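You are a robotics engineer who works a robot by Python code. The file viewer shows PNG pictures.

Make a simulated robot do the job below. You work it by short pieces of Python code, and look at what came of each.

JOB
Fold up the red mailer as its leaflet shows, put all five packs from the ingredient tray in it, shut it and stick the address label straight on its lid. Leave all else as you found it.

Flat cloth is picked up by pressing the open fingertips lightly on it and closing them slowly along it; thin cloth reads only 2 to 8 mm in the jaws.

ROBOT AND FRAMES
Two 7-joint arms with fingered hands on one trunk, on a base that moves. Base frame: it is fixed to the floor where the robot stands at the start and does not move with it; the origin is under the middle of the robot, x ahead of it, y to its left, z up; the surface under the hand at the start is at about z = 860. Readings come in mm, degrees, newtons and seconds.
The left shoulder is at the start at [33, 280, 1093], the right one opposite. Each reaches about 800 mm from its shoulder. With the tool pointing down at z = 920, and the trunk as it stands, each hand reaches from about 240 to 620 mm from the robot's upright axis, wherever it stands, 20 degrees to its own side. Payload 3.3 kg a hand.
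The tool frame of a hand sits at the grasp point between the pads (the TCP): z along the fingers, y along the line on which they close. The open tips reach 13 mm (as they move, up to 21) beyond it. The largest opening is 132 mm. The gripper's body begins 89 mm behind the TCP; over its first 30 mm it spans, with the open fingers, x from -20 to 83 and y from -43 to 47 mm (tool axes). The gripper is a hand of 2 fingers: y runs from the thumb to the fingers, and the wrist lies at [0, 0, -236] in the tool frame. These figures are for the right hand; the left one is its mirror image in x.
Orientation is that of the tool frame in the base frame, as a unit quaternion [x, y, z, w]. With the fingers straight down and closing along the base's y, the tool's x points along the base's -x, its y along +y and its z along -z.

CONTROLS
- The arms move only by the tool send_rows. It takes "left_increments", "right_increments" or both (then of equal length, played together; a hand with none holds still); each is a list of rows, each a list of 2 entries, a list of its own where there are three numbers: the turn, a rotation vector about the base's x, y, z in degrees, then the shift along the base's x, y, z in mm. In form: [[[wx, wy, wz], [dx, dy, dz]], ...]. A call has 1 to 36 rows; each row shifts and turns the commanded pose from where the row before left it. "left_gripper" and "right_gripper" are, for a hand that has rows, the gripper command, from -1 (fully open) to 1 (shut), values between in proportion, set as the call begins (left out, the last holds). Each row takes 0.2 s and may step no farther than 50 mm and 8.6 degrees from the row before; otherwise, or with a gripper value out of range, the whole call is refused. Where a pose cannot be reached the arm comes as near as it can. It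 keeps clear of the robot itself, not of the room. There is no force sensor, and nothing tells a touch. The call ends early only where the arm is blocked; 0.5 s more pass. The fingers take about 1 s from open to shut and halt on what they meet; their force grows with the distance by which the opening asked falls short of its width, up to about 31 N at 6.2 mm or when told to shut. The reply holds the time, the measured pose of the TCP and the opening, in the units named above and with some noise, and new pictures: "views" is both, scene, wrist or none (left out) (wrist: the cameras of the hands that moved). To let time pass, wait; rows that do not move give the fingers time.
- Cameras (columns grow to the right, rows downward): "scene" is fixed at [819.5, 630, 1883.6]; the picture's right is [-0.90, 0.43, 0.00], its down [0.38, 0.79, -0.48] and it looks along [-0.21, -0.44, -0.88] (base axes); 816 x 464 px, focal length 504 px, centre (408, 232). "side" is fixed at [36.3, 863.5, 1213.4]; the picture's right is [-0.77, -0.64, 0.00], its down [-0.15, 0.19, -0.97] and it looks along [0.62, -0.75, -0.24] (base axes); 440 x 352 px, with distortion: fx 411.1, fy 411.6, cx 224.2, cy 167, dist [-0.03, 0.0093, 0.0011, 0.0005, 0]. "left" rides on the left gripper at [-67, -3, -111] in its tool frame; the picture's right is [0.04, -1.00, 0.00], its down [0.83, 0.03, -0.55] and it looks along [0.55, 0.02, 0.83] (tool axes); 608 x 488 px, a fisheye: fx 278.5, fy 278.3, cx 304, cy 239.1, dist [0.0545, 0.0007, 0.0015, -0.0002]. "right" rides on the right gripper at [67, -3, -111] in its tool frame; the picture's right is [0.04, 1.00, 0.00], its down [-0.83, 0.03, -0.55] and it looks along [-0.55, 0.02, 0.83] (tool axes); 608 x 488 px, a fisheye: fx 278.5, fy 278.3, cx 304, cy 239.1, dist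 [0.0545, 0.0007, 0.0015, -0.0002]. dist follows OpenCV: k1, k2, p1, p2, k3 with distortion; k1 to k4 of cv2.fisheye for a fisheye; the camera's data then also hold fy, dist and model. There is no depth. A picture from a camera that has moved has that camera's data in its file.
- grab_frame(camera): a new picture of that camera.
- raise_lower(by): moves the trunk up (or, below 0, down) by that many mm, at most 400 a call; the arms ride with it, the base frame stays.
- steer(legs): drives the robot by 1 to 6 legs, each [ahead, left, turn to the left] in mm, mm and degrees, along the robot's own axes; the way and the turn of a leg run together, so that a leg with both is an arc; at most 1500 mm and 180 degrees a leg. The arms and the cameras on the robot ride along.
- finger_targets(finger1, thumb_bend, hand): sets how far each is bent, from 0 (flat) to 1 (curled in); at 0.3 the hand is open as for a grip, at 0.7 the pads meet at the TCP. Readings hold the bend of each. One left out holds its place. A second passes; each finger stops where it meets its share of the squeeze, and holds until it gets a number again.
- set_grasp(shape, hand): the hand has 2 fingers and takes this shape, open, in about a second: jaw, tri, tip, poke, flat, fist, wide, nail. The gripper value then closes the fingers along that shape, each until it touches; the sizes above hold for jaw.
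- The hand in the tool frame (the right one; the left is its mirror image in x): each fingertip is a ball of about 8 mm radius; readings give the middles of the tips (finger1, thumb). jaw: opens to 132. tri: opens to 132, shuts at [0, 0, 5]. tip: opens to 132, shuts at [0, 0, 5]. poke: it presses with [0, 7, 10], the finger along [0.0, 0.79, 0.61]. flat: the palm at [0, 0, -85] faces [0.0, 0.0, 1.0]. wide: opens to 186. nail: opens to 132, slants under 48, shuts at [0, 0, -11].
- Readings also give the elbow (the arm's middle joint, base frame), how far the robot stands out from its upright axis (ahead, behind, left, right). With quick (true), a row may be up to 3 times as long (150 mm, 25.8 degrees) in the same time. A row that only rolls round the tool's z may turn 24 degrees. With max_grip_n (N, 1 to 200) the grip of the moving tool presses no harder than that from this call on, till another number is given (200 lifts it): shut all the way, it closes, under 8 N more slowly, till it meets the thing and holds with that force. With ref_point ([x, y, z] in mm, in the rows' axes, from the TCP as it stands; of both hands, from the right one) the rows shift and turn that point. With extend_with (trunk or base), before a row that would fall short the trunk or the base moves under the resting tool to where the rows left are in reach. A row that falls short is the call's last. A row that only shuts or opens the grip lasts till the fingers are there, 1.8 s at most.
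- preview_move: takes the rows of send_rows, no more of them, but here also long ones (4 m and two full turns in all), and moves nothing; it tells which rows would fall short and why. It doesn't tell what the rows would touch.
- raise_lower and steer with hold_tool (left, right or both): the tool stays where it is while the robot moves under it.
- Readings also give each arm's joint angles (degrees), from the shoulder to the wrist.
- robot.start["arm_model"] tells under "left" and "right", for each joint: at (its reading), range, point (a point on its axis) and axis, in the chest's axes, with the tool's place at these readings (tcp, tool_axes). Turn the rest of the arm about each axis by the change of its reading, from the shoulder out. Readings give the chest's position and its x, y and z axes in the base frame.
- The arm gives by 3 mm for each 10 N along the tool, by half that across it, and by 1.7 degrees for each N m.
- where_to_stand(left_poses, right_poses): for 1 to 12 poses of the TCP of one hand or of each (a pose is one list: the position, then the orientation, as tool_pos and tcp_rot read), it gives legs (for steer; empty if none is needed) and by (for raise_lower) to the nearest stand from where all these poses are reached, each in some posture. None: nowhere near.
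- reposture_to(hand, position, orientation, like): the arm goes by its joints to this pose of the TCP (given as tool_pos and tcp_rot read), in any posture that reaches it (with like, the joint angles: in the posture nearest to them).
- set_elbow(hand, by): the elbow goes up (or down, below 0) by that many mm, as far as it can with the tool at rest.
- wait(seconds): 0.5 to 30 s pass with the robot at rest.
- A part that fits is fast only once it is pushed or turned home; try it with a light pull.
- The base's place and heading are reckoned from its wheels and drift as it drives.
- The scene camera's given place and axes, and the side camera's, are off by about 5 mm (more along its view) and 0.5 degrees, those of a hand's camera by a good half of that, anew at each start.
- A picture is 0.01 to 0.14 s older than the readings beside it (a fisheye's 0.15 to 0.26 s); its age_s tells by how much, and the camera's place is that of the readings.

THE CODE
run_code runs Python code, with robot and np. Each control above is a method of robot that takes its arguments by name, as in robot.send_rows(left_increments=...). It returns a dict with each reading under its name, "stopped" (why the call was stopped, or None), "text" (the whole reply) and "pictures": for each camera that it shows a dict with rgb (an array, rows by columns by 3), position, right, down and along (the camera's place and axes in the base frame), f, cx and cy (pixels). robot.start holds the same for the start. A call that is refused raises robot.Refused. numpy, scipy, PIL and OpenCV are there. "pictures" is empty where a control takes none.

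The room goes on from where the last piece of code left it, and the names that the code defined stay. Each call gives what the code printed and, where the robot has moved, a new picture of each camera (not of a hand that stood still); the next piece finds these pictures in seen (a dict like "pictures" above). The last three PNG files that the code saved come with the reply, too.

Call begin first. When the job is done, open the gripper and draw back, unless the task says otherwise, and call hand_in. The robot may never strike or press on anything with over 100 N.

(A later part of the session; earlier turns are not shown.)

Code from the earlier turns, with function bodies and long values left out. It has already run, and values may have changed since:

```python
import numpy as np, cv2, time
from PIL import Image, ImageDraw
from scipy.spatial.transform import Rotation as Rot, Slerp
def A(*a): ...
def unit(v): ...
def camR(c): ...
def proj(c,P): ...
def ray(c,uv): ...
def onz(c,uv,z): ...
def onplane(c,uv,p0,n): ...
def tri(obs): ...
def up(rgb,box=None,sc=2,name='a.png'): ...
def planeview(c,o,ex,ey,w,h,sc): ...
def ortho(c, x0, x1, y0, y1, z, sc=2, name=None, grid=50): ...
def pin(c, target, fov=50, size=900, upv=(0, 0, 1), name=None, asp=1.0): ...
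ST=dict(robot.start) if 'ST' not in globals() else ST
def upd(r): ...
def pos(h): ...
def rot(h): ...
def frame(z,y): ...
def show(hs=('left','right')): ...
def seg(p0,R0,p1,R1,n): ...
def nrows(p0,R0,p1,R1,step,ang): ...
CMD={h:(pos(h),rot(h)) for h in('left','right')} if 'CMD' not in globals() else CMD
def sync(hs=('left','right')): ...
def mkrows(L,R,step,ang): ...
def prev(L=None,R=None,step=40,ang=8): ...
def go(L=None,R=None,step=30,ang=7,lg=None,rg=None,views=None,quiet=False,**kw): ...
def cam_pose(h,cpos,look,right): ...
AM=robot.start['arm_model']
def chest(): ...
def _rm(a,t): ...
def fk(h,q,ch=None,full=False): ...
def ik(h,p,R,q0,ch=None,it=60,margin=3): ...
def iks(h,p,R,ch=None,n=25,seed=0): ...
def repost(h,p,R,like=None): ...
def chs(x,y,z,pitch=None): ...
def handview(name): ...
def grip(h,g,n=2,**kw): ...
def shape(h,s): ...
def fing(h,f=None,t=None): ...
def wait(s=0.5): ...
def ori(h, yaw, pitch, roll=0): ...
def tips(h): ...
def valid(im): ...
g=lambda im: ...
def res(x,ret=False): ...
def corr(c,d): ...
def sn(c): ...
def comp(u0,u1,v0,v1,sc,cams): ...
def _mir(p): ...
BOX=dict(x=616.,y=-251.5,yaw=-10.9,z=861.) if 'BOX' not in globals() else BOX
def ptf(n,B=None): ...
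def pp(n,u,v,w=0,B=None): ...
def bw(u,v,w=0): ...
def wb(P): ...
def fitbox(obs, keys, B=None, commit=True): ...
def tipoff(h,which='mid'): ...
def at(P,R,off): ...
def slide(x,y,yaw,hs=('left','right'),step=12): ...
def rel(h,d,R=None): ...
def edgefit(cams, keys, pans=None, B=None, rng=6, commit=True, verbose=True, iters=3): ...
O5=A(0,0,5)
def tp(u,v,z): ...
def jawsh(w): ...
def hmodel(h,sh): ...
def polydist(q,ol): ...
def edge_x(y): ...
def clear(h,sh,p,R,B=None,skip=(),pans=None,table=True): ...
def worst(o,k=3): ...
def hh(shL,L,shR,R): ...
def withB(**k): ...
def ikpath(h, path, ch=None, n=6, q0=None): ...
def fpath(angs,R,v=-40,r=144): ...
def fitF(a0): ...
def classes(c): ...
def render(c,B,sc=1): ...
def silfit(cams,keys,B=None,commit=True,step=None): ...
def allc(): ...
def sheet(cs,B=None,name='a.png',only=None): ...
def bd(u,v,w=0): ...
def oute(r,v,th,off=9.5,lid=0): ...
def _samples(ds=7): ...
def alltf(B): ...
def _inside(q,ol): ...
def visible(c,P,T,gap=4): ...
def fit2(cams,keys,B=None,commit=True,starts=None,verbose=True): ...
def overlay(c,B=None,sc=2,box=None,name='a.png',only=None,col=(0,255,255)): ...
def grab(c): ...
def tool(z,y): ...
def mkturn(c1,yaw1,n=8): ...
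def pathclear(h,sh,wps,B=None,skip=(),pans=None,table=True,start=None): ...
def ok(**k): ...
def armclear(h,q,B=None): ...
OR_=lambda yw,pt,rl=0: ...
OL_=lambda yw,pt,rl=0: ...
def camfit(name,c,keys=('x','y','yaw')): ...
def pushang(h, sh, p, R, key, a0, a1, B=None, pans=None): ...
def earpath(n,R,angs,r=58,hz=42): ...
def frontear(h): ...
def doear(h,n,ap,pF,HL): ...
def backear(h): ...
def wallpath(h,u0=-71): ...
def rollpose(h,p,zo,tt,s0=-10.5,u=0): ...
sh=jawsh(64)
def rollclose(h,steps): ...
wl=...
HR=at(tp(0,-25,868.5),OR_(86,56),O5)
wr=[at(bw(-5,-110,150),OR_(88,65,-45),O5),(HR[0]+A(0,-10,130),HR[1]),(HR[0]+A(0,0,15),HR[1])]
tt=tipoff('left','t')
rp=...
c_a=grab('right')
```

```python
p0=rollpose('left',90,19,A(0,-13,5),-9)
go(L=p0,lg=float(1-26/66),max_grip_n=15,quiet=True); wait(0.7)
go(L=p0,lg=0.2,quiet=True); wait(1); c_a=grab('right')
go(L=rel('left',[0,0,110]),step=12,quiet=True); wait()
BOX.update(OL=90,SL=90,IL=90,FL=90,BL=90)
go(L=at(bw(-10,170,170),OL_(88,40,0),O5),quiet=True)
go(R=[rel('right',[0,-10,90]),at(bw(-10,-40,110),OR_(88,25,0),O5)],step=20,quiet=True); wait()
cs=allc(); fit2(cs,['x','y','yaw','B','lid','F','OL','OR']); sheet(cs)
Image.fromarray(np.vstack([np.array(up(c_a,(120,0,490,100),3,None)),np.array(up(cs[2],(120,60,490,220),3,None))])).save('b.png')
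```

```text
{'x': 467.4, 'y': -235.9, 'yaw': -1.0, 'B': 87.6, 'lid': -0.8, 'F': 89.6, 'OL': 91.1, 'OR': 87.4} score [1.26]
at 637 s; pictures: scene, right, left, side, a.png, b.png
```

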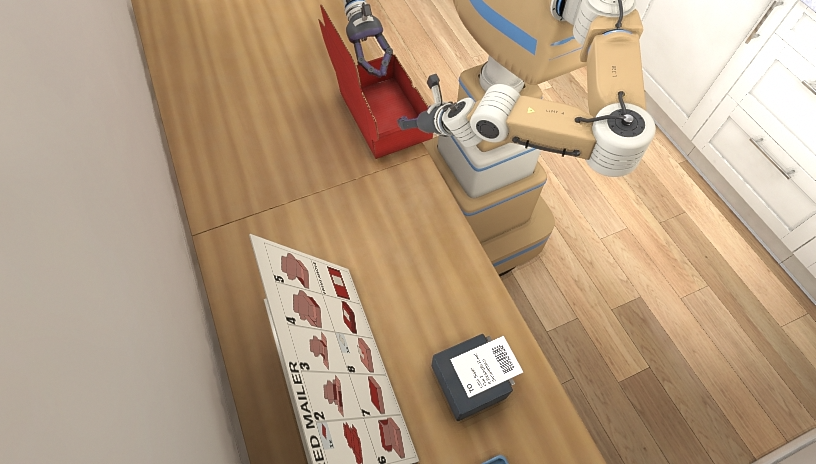

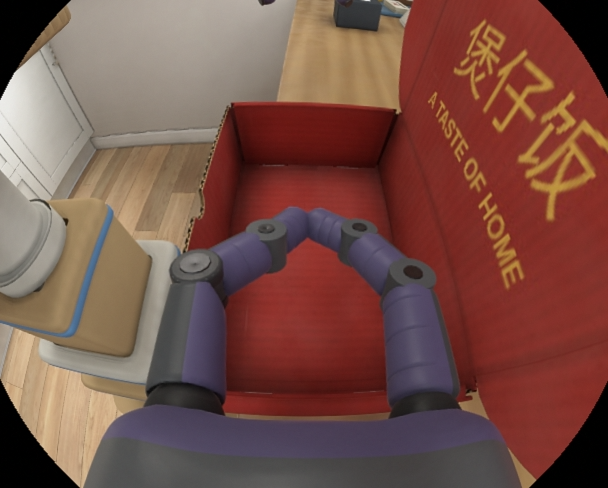

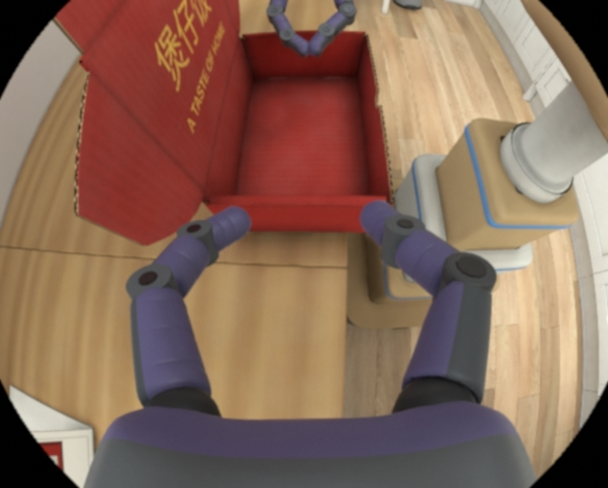

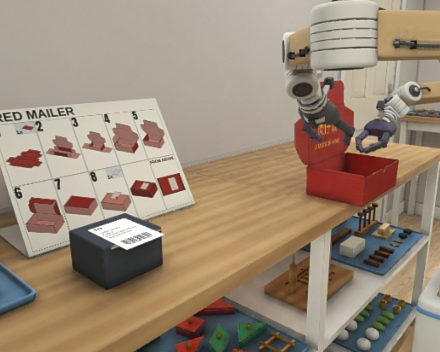

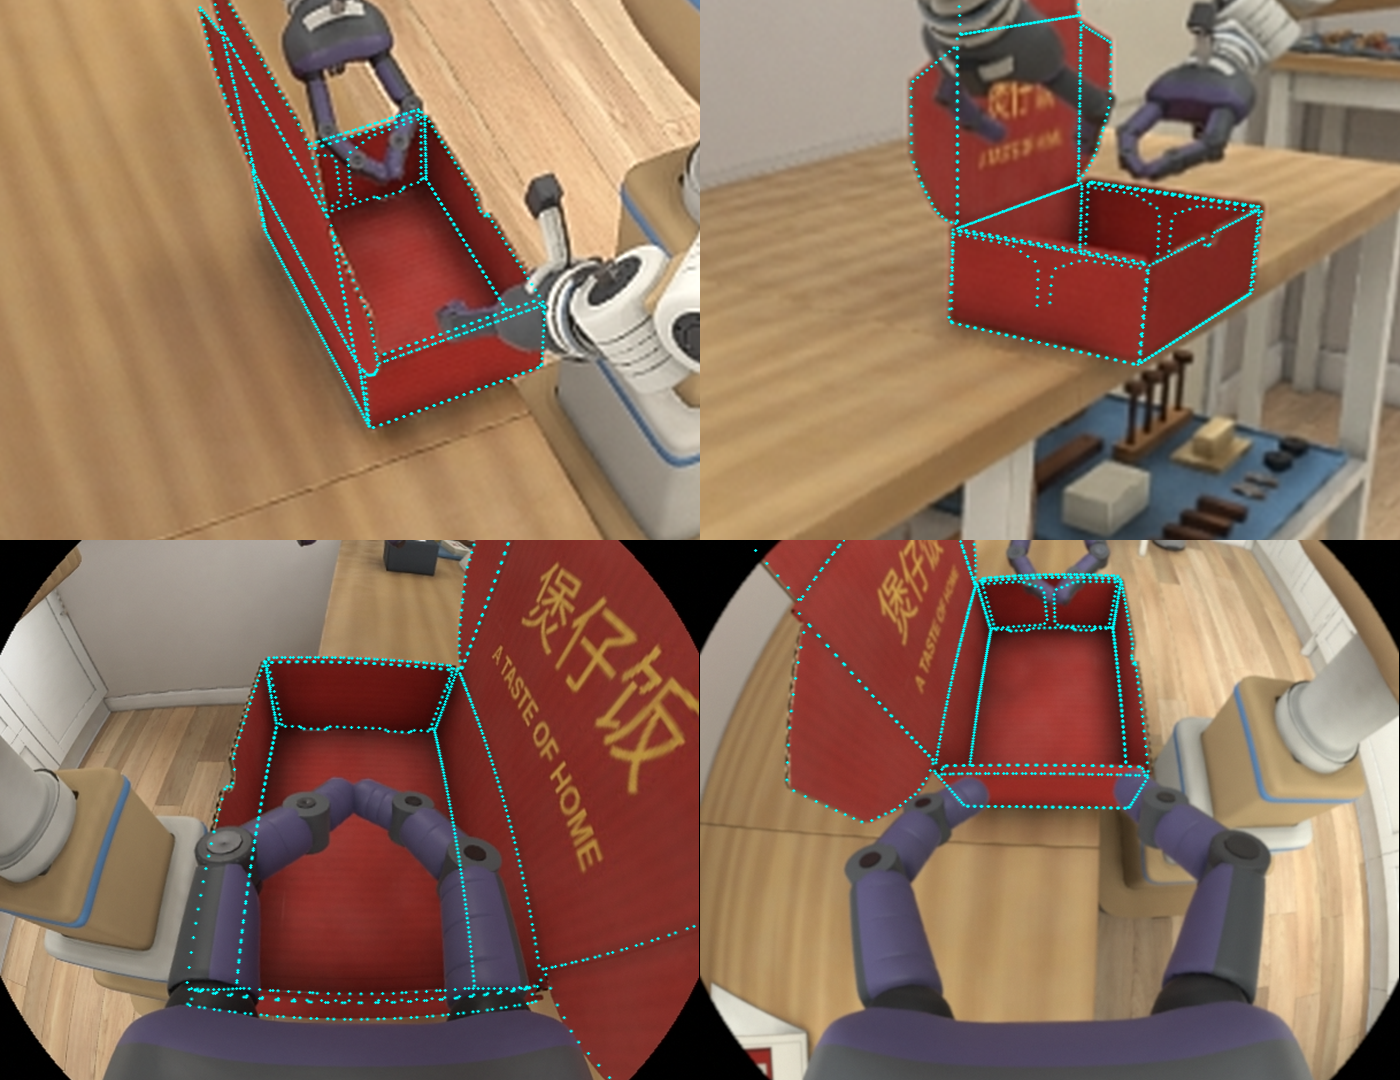

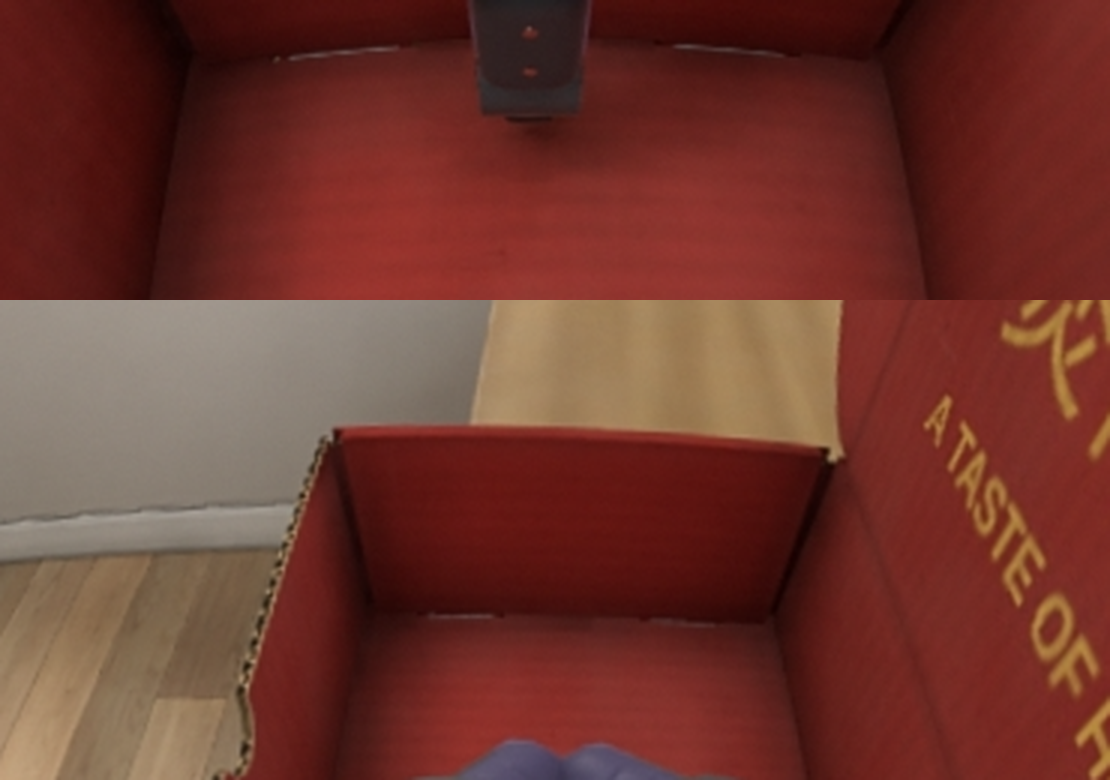

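```python
grip('left',1,max_grip_n=10)
RLp=OL_(65,30); RRp=OR_(65,30)
wl=[at(bw(-110,190,130),RLp,O5),at(bw(-120,125,25),RLp,O5),at(bw(-96,100,22),RLp,O5)]
wr=[at(bw(-20,-150,130),OR_(85,28),O5),at(bw(-110,-190,125),RRp,O5),at(bw(-120,-125,25),RRp,O5),at(bw(-96,-100,22),RRp,O5)]
print(pathclear('left','shut',wl),pathclear('right','shut',wr))
if ok(L=wl) and ok(R=wr):
    go(R=wr[0],quiet=True); go(L=wl[:2],R=wr[1:3],step=20,quiet=True); go(L=wl[2],R=wr[3],step=8,quiet=True)
    slide(512,-236,-1.5,step=8)
    go(L=rel('left',[-25,25,30]),R=rel('right',[-25,-25,30]),step=12,quiet=True)
    go(L=at(bw(-80,180,170),OL_(75,40),O5),R=at(bw(-80,-180,170),OR_(75,40),O5),lg=-1,rg=-1,quiet=True); wait()
    cs=allc(); fit2(cs,['x','y','yaw','B','lid','F'],starts=[{},{'x':517}]); sheet(cs)
```

```text
[(70.5, 'WL', 'f1'), (19.1, 'OL', 'f2'), (-11.1, 'FL', 'f2')] [(38.3, 'IR', 'ftip'), (50.1, 'OR', 'ttip'), (16.8, 'OR', 'f2'), (-10.5, 'FR', 'f2')]
left hand would fall short: row 4 (row 4: joint 4 at its end (1 is at the shoulder); short by 4.0 mm and 1.0 degrees; another posture of the arm reaches the last pose; with extend_with the robot looks for a place from which the rows are in reach)
at 639 s; pictures: scene, left, side
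```

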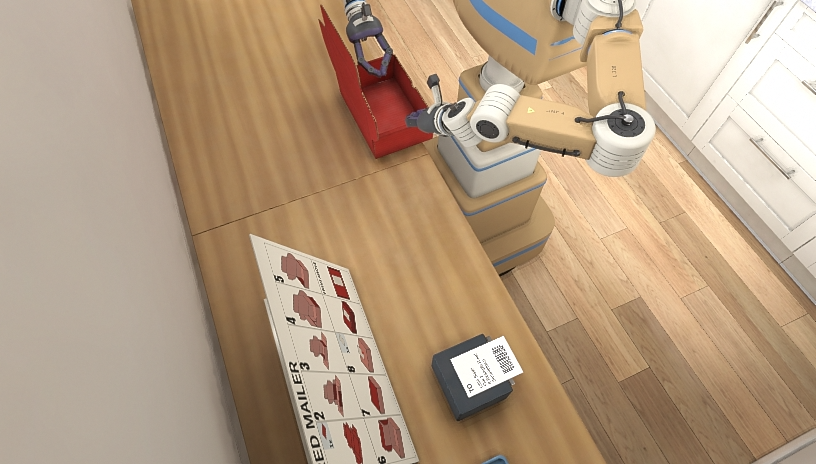

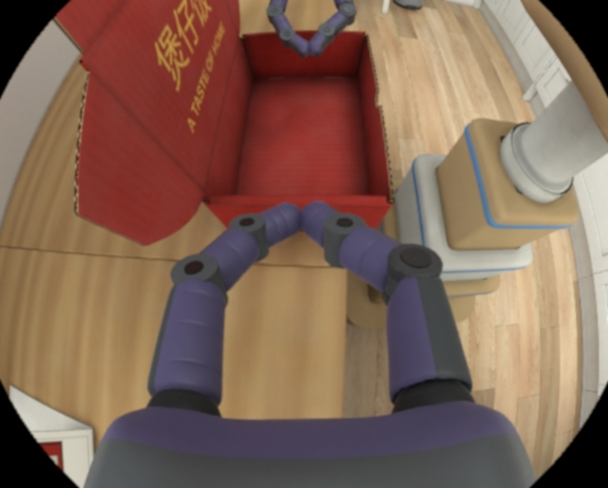

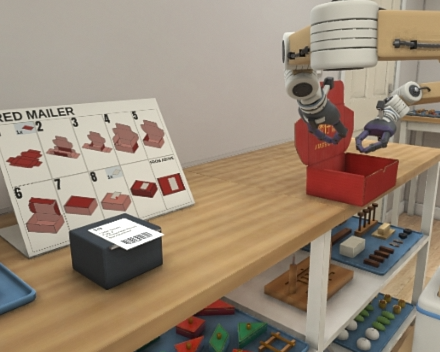

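```python
def wallgrip(h,zo=55,p=80,u=-15):
    sg=1 if h=='left' else -1
    return at(bw(u,sg*121,zo),Rot.from_euler('z',BOX['yaw'],degrees=True)*(OL_ if h=='left' else OR_)(90,p,-90),O5)
wl=[wallgrip('left',125),wallgrip('left')]; wr=[wallgrip('right',125),wallgrip('right')]
print(pathclear('left','half',wl),pathclear('right','half',wr))
if ok(L=wl,R=wr):
    go(L=wl[0],R=wr[0],lg=0.3,rg=0.3,quiet=True); wait(0.6); go(L=wl[1],R=wr[1],step=12,quiet=True)
    go(L=wl[1],R=wr[1],lg=1,rg=1,max_grip_n=6,quiet=True); wait(1.5)
    slide(512,-236,-1.5,step=8)
    go(L=rel('left',[0,0,0]),R=rel('right',[0,0,0]),lg=0.3,rg=0.3,quiet=True); wait(0.8)
    go(L=rel('left',[0,0,70]),R=rel('right',[0,0,70]),step=15,quiet=True)
    go(L=at(bw(-60,180,170),OL_(80,40),O5),R=at(bw(-60,-180,170),OR_(80,40),O5),lg=-1,rg=-1,quiet=True); wait()
    cs=allc(); fit2(cs,['x','y','yaw','B','lid','F']); sheet(cs); show()
```

```text
[(36.5, 'WL', 'f1'), (17.2, 'IL', 'ftip')] [(23.2, 'IR', 'ttip'), (15.4, 'OR', 'ttip')]
left err [ 0.3  0.3 -0. ] ang 0.1
right err [0.8 0.2 1.3] ang 0.3
left [ 500.5 -113.5  920.9] z [-0.0, -0.17, -0.98] y [-0.03, -0.98, 0.17] w 5.8 J [100, 17, -112, 96, -60, 8, 78] el [411.0, 111.0, 1292.0]
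right [ 494.6 -357.2  922.2] z [0.0, 0.17, -0.99] y [0.02, 0.98, 0.17] w 6.7 J [97, 21, -108, 99, -64, 5, 80] el [409.0, -589.0, 1278.0]
{'x': 511.1, 'y': -233.1, 'yaw': -1.6, 'B': 85.7, 'lid': 1.5, 'F': 90.2} score [1.4]
left [ 454.7  -49.9 1033.4] z [0.14, -0.76, -0.64] y [0.98, 0.18, 0.01] w 130.8 J [81, 70, -86, 123, -42, 16, 158] el [252.0, 312.0, 1246.0]
right [ 446.1 -417.9 1034.1] z [0.13, 0.76, -0.64] y [0.99, -0.17, 0.0] w 130.5 J [79, 72, -84, 125, -42, 17, 157] el [240.0, -779.0, 1247.0]
at 659 s; pictures: scene, right, left, side, a.png
```

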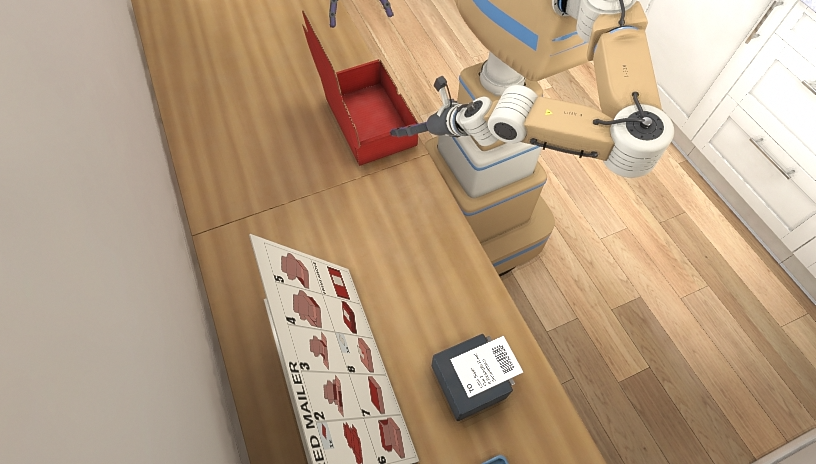

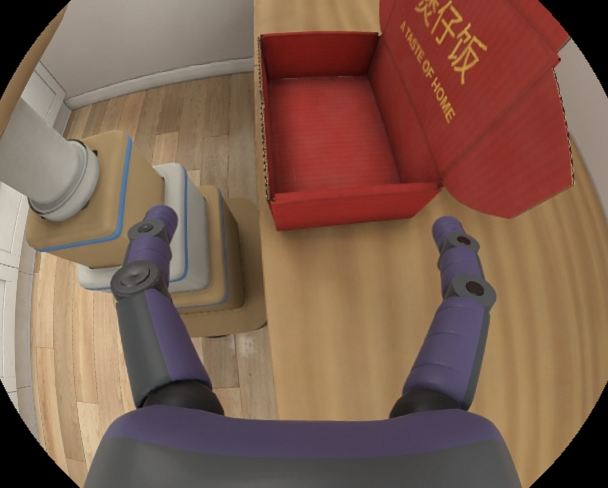

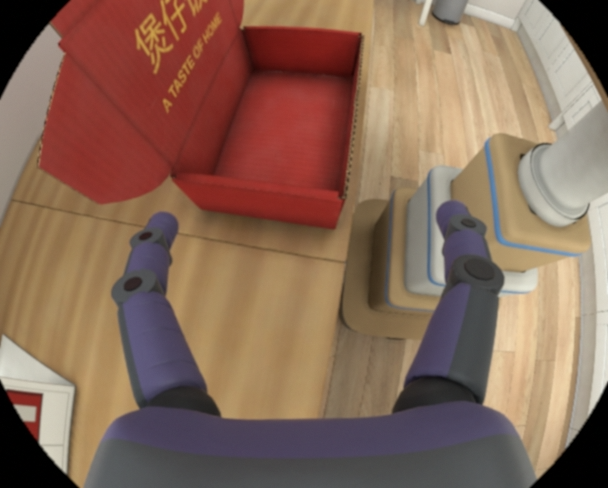

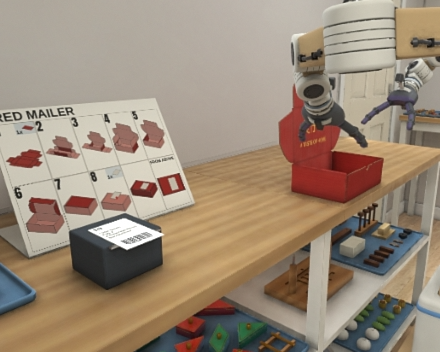

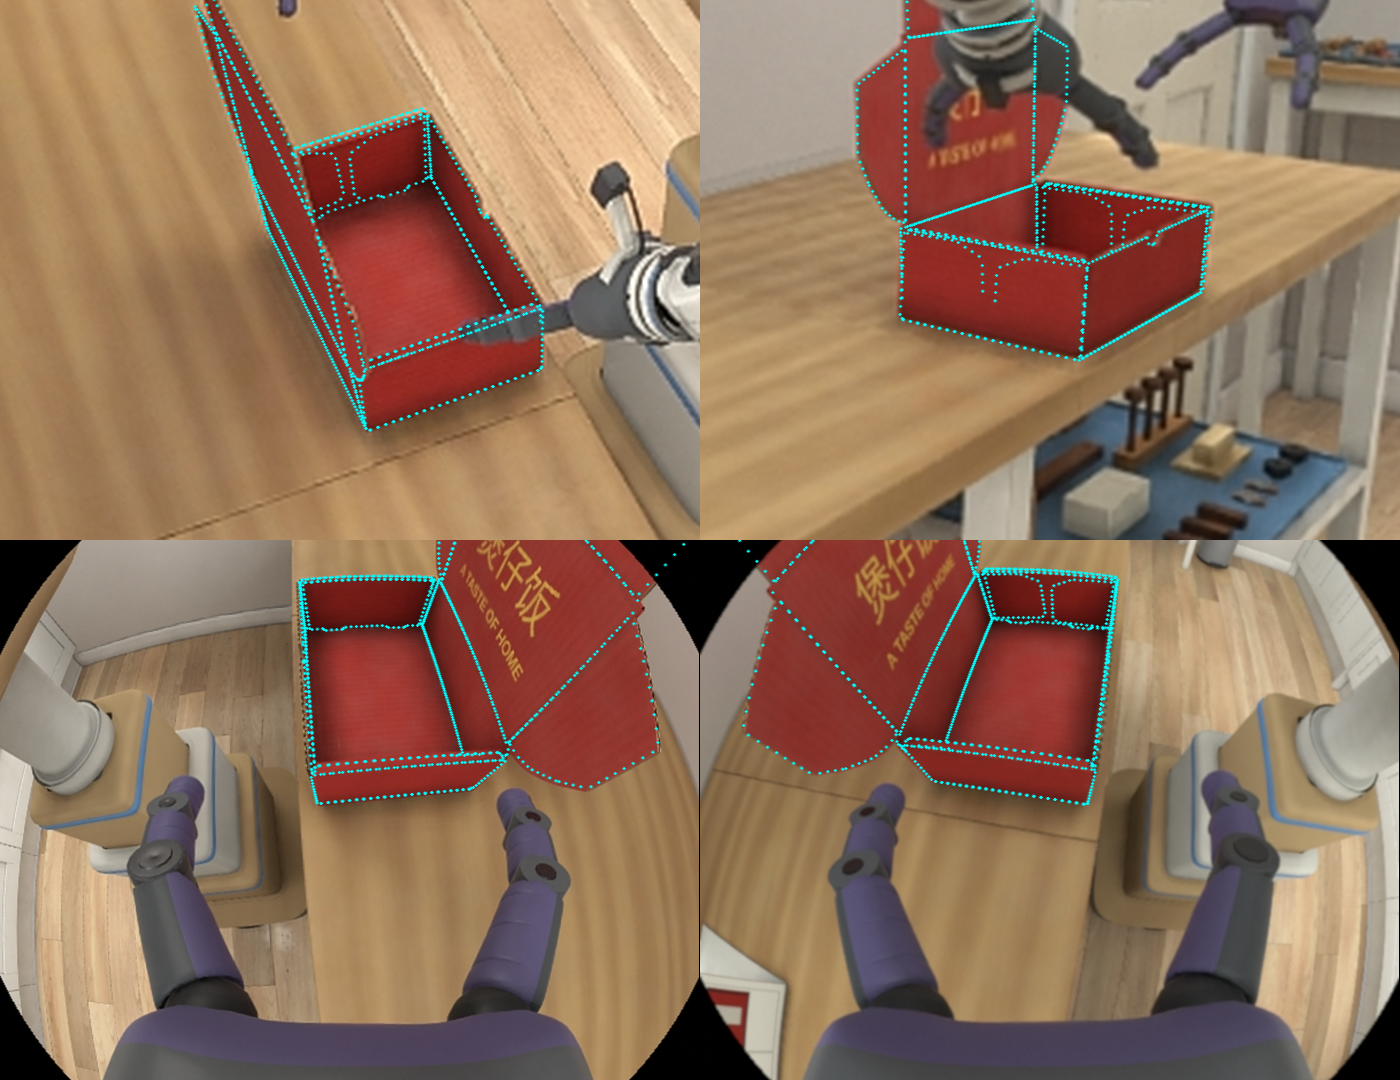

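```python
go(R=([420,-480,1040],OR_(85,35)),L=([480,60,1080],OL_(75,35)),rg=0.7,lg=0,max_grip_n=15,quiet=True)
pT=A(690,90,1060); RT=OL_(0,35)
o=iks('left',pT,RT,n=16)
for m,q,e in o[:6]: print(int(m),np.round(q).astype(int).tolist(),e)
q=[x for x in o if x[1][6]<0][0][1]
repost('left',pT,RT,like=q); print(ST['stands out'])
```

```text
20 [77, 53, -74, 104, -51, -44, -151] [ 319.4  264.7 1222.6]
17 [36, 5, 17, 102, -66, -78, 141] [ 316.5   85.2 1041.1]
16 [69, 51, -62, 104, -55, -46, -155] [ 317.8  261.  1199.9]
12 [37, -11, 7, 104, 54, -80, 26] [ 320.5   -2.2 1047.4]
6 [43, -16, 13, 102, 69, -77, 4] [ 336.2  -26.2 1070.6]
6 [-59, 139, 40, 107, -26, -34, -127] [ 336.7  226.9 1356.8]
left [ 690.1   90.3 1059.5] z [0.82, -0.0, -0.57] y [0.0, 1.0, 0.0] w 65.9 J [79, 53, -75, 106, -53, -44, -148] el [321.0, 267.0, 1223.0]
[604.0, 309.0, 565.0, 631.0]
at 666 s; pictures: scene, right, left, side
```

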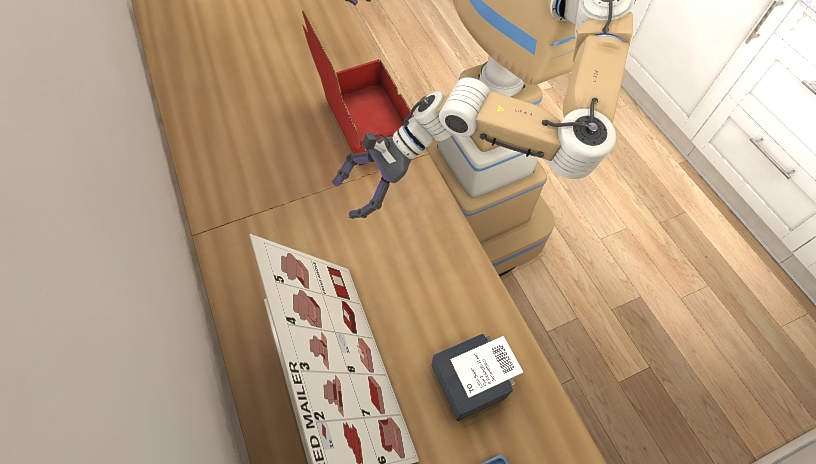

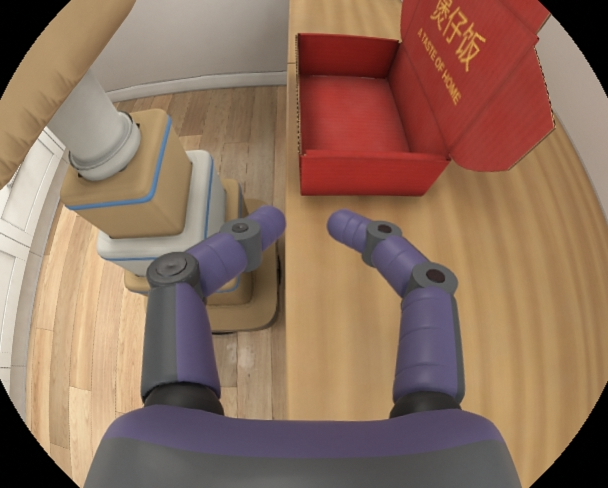

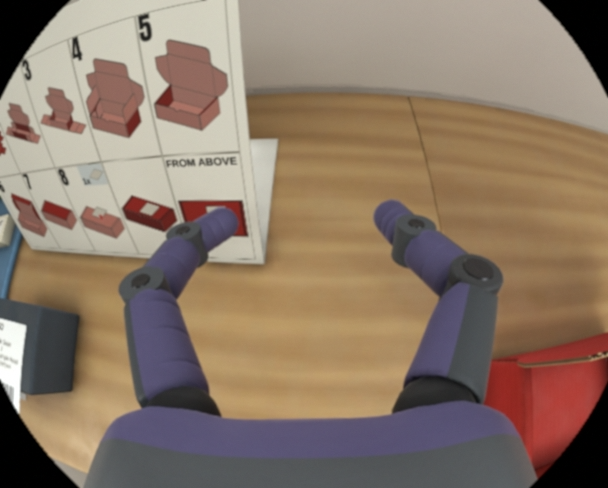

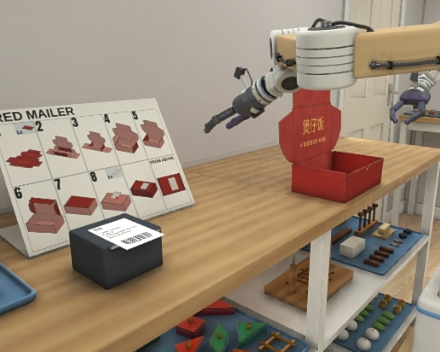

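```python
r=upd(robot.steer(legs=[[22,550,0]])); sync(); print(r['stopped'],ST['robot x, y, heading'],ST['stands out']); show()
pk=[]
for p,R in [([760,720,1030],OL_(0,35)),([800,780,1000],OL_(-10,35)),([700,760,990],OL_(-10,50))]:
    if ok(L=(p,R)):
        go(L=(p,R),lg=-1,quiet=True); wait(); pk.append(grab('left')); print(ST['stands out'],ST['left_elbow'])
ortho(pk[0],560,1020,560,1020,890,2.2,'a.png'); ortho(pk[1],560,1020,560,1020,890,2.2,'b.png');
```

```text
None [123.7, 321.1, 0.7] [603.0, 310.0, 564.0, 632.0]
left [ 708.4  641.8 1061.2] z [0.82, 0.0, -0.58] y [-0.0, 1.0, -0.0] w 65.9 J [79, 53, -75, 106, -53, -44, -148] el [339.0, 822.0, 1225.0]
right [ 441.4   71.3 1040.5] z [0.07, 0.82, -0.57] y [1.0, -0.08, 0.0] w 19.3 J [85, 84, -91, 120, -44, 36, 143] el [209.0, -248.0, 1249.0]
[654.0, 310.0, 570.0, 630.0] [324.4, 825.1, 1211.4]
[706.0, 310.0, 539.0, 631.0] [359.8, 798.4, 1223.2]
[606.0, 310.0, 570.0, 630.0] [329.7, 830.5, 1246.5]
at 674 s; pictures: scene, right, left, side, a.png, b.png
```

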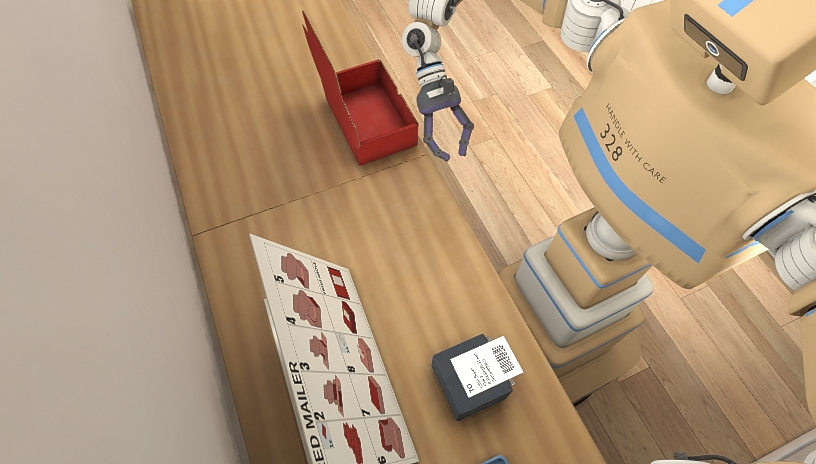

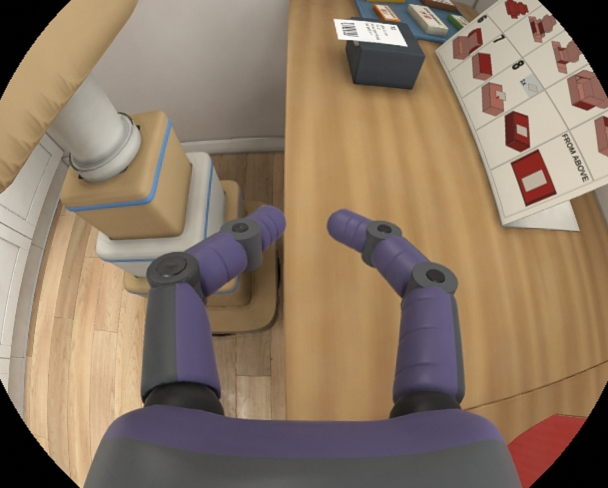

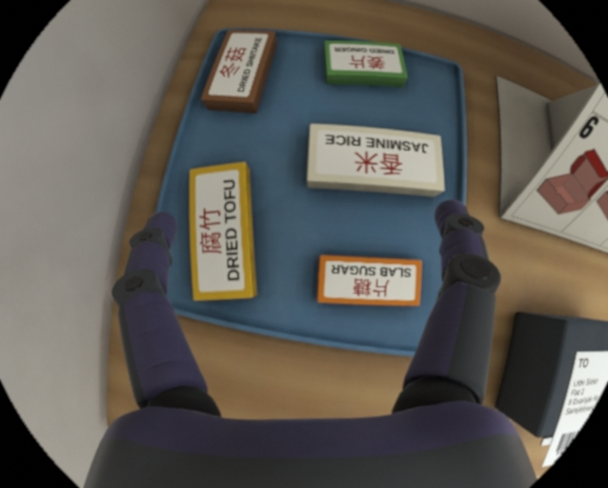

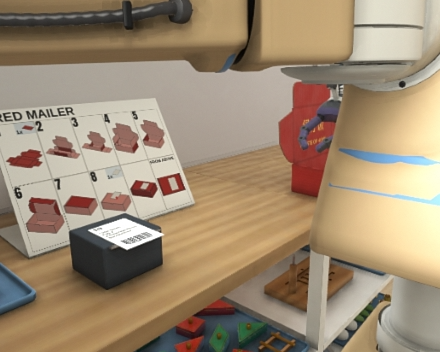

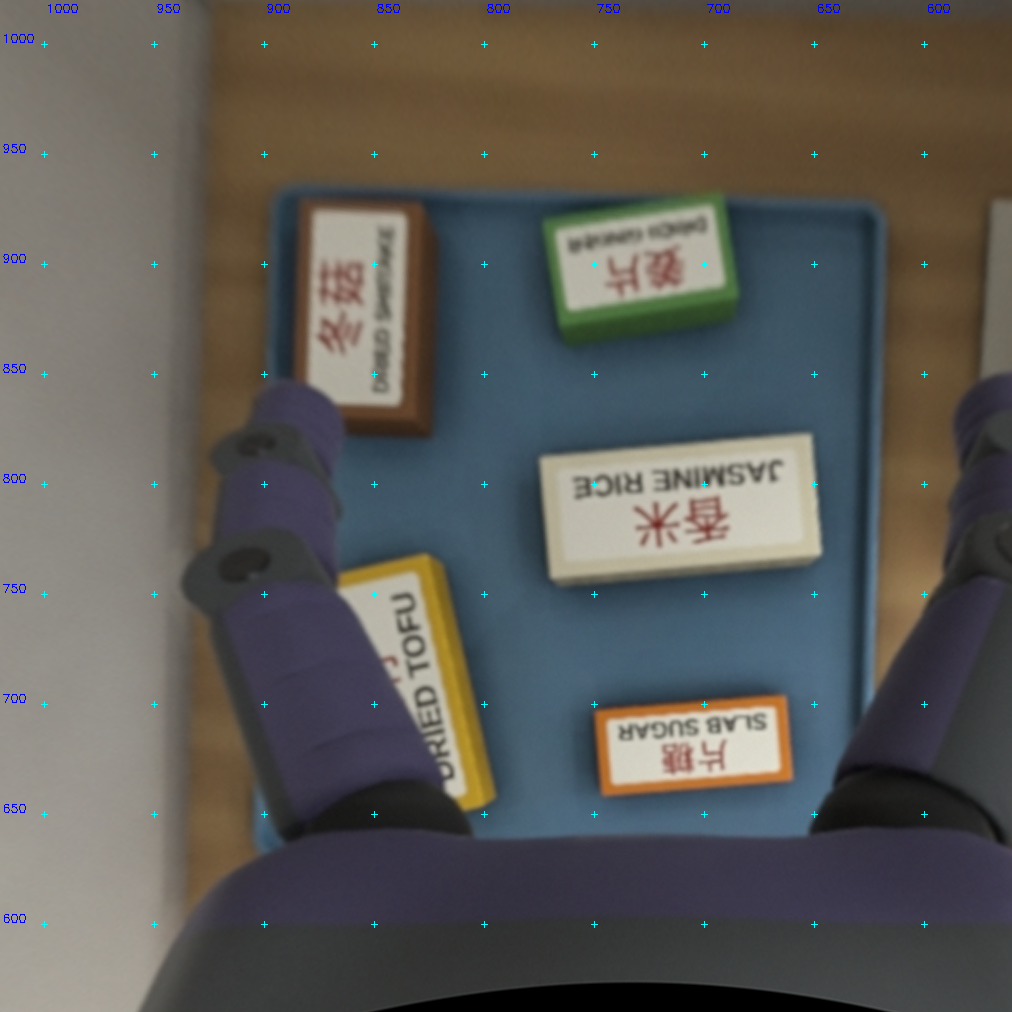

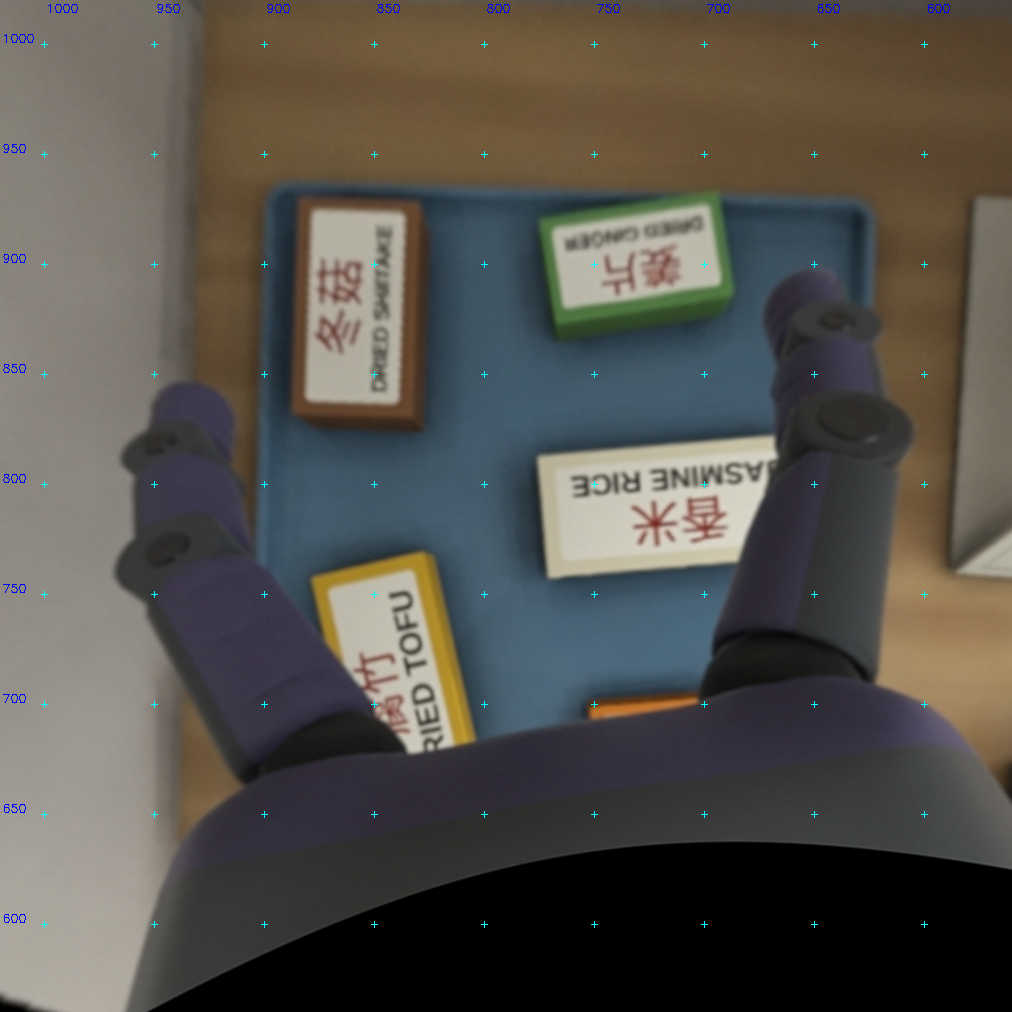

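```python
PK={'rice':(785,712),'tofu':(706,836),'sugar':(681,705),'shiitake':(879,857),'ginger':(903,730)}
def topz(cams,x,y,hw=(16,20),zs=np.arange(866,930,1.0)):
    best=[]
    for z in zs:
        ims=[]
        for c in cams:
            im=planeview(c,[x+hw[0],y+hw[1],z],[0,-1,0],[-1,0,0],2*hw[1],2*hw[0],1.5).astype(float)
            if (im[...,2]>im[...,0]+8).mean()>0.05 or im.mean()<70: ims.append(None); continue
            g_=cv2.GaussianBlur(im[...,1],(0,0),1.5); g_=g_-g_.mean(); ims.append(g_/np.linalg.norm(g_))
        v=[i for i in ims if i is not None]; s=[(a*b).sum() for i,a in enumerate(v) for b in v[:i]]
        best.append(np.mean(s) if s else -1)
    i=int(np.argmax(best)); return zs[i],round(best[i],2)
ims=[]; HZ={}
for n,(x,y) in PK.items():
    z,s=topz(pk,x,y); HZ[n]=z; print(n,z,s)
    c=pk[1] if n in('shiitake','ginger') else pk[2]
    ims.append(ortho(c,x-80,x+80,y-80,y+80,z,2.8,None,20))
Image.fromarray(np.vstack([np.hstack(ims[:3]),np.hstack(ims[3:]+[ims[0]*0])])).save('a.png')
print(onz(pk[2],[(113,300),(150,150),(108,400)],860))
```

```text
rice 884.0 0.97
tofu 882.0 0.9
sugar 875.0 0.98
shiitake 882.0 0.97
ginger 878.0 0.96
[[616.7 960.9 860. ]
 [784.3 949.7 860. ]
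 [496.9 962.5 860. ]]
at 674 s; pictures: a.png
```

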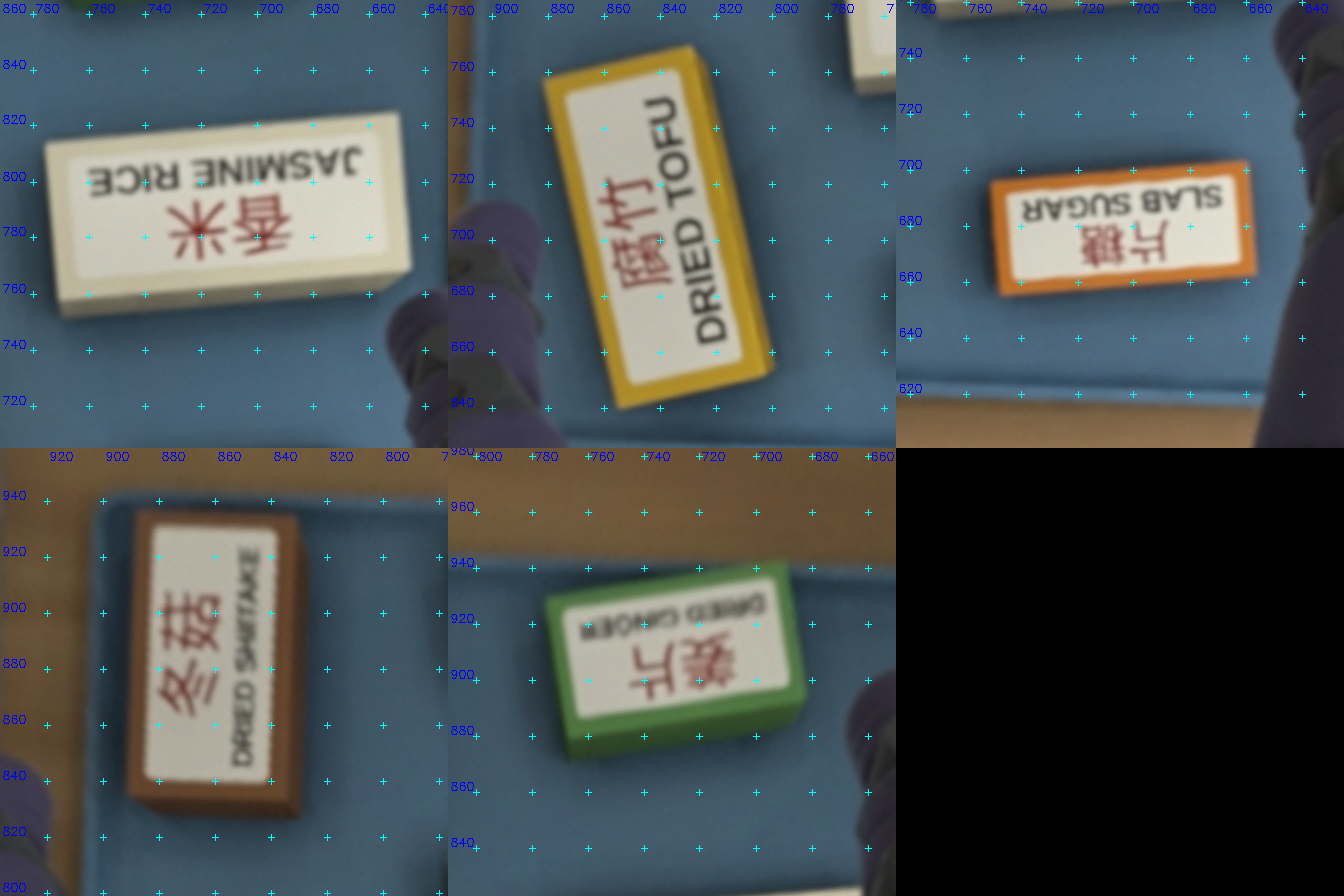

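```python
PKS={'rice':dict(x=791,y=711,L=127,W=56.5,a=94.9,z=884),'tofu':dict(x=704.5,y=843,L=121,W=52,a=12.8,z=882),'sugar':dict(x=679.5,y=703.5,L=92,W=41,a=94.5,z=875),'shiitake':dict(x=885,y=861,L=101,W=57,a=-1.7,z=882),'ginger':dict(x=911.5,y=728,L=87,W=50,a=98.8,z=878)}
def cub(k,z0=863):
    e1=A(np.cos(np.radians(k['a'])),np.sin(np.radians(k['a'])),0); e2=A(-e1[1],e1[0],0)
    T=np.array([A(k['x'],k['y'],k['z'])+e1*k['L']/2*i+e2*k['W']/2*j for i,j in((1,1),(1,-1),(-1,-1),(-1,1))]); Bm=T.copy(); Bm[:,2]=k.get('z0',z0); return T,Bm
def drawpk(c,ks,sc=2,box=None,name='a.png'):
    im=np.array(up(c['rgb'],None,sc,None))
    for k in ks:
        T,Bm=cub(k)
        for P,col in((T,(0,255,255)),(Bm,(255,0,255))):
            for u,v in proj(c,P)*sc-0.5: cv2.circle(im,(int(u*16),int(v*16)),30,col,-1,cv2.LINE_AA,4)
    if box: im=im[int(box[1]*sc):int(box[3]*sc),int(box[0]*sc):int(box[2]*sc)]
    if name: Image.fromarray(im).save(name)
    return im
p,R=A(690,740,950),OL_(-5,12)
if ok(L=(p,R)):
    go(L=(p,R),quiet=True); wait(); pk.append(grab('left')); print(ST['stands out'],ST['left_elbow']); drawpk(pk[-1],PKS.values(),3,(100,40,500,330))
```

```text
left hand would fall short: row 5 (row 5: joint 3, 7 at its end (1 is at the shoulder); short by 5.0 mm and 4.0 degrees; another posture of the arm reaches the last pose; with extend_with the robot looks for a place from which the rows are in reach)
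at 674 s; pictures: scene, side
```

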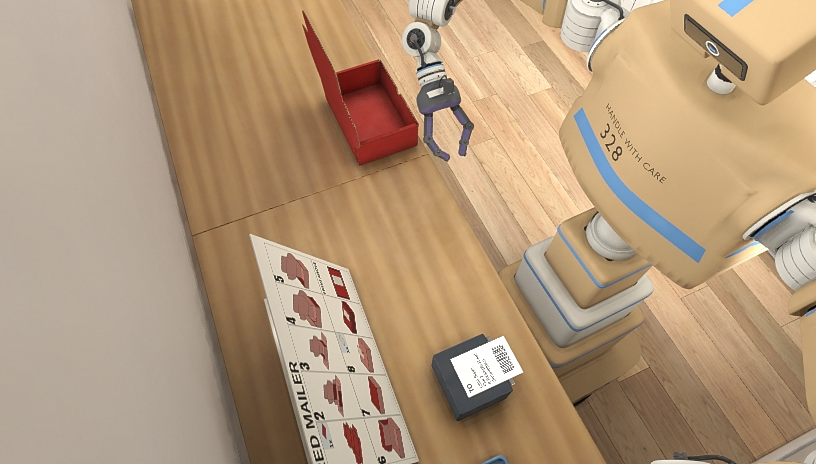

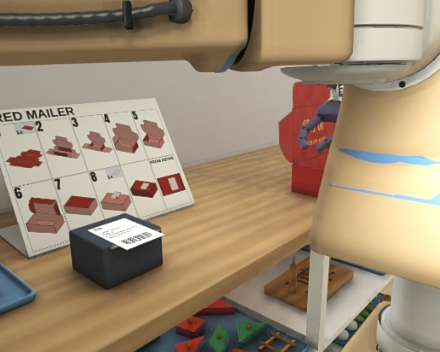

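```python
cs=allc()
up(cs[0],None,1.6,'a.png'); up(cs[1],None,2,'b.png'); up(cs[3],None,1.7,'c.png')
show(); print(ST['robot x, y, heading'],ST['chest position'],ST['trunk travel left (down, up)'],ST['stands out'])
import inspect
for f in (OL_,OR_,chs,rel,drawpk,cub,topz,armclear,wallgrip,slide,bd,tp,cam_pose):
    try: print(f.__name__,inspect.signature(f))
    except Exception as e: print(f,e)
for h in ('left',):
    print(AM[h]['range'])
```

```text
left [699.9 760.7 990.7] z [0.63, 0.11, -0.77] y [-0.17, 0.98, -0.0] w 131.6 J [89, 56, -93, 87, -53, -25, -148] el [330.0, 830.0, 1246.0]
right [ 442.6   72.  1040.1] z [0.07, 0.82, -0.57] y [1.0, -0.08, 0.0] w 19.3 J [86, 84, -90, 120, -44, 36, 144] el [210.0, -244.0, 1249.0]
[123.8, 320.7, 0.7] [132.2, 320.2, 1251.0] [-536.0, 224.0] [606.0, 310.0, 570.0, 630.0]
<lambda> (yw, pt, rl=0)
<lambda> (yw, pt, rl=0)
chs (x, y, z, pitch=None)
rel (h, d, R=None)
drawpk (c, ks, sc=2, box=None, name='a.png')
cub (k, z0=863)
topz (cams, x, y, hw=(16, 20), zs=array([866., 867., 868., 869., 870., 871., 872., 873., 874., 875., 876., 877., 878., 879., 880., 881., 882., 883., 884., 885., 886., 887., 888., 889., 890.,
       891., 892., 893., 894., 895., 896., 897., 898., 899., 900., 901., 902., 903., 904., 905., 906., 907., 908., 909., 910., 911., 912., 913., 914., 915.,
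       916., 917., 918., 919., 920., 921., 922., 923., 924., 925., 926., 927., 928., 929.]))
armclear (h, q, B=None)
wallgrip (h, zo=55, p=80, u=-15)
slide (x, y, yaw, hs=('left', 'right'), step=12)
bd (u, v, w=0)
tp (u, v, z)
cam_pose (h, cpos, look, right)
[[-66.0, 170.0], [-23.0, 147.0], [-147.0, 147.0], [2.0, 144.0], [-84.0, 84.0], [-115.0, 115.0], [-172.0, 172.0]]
at 674 s; pictures: a.png, b.png, c.png
```

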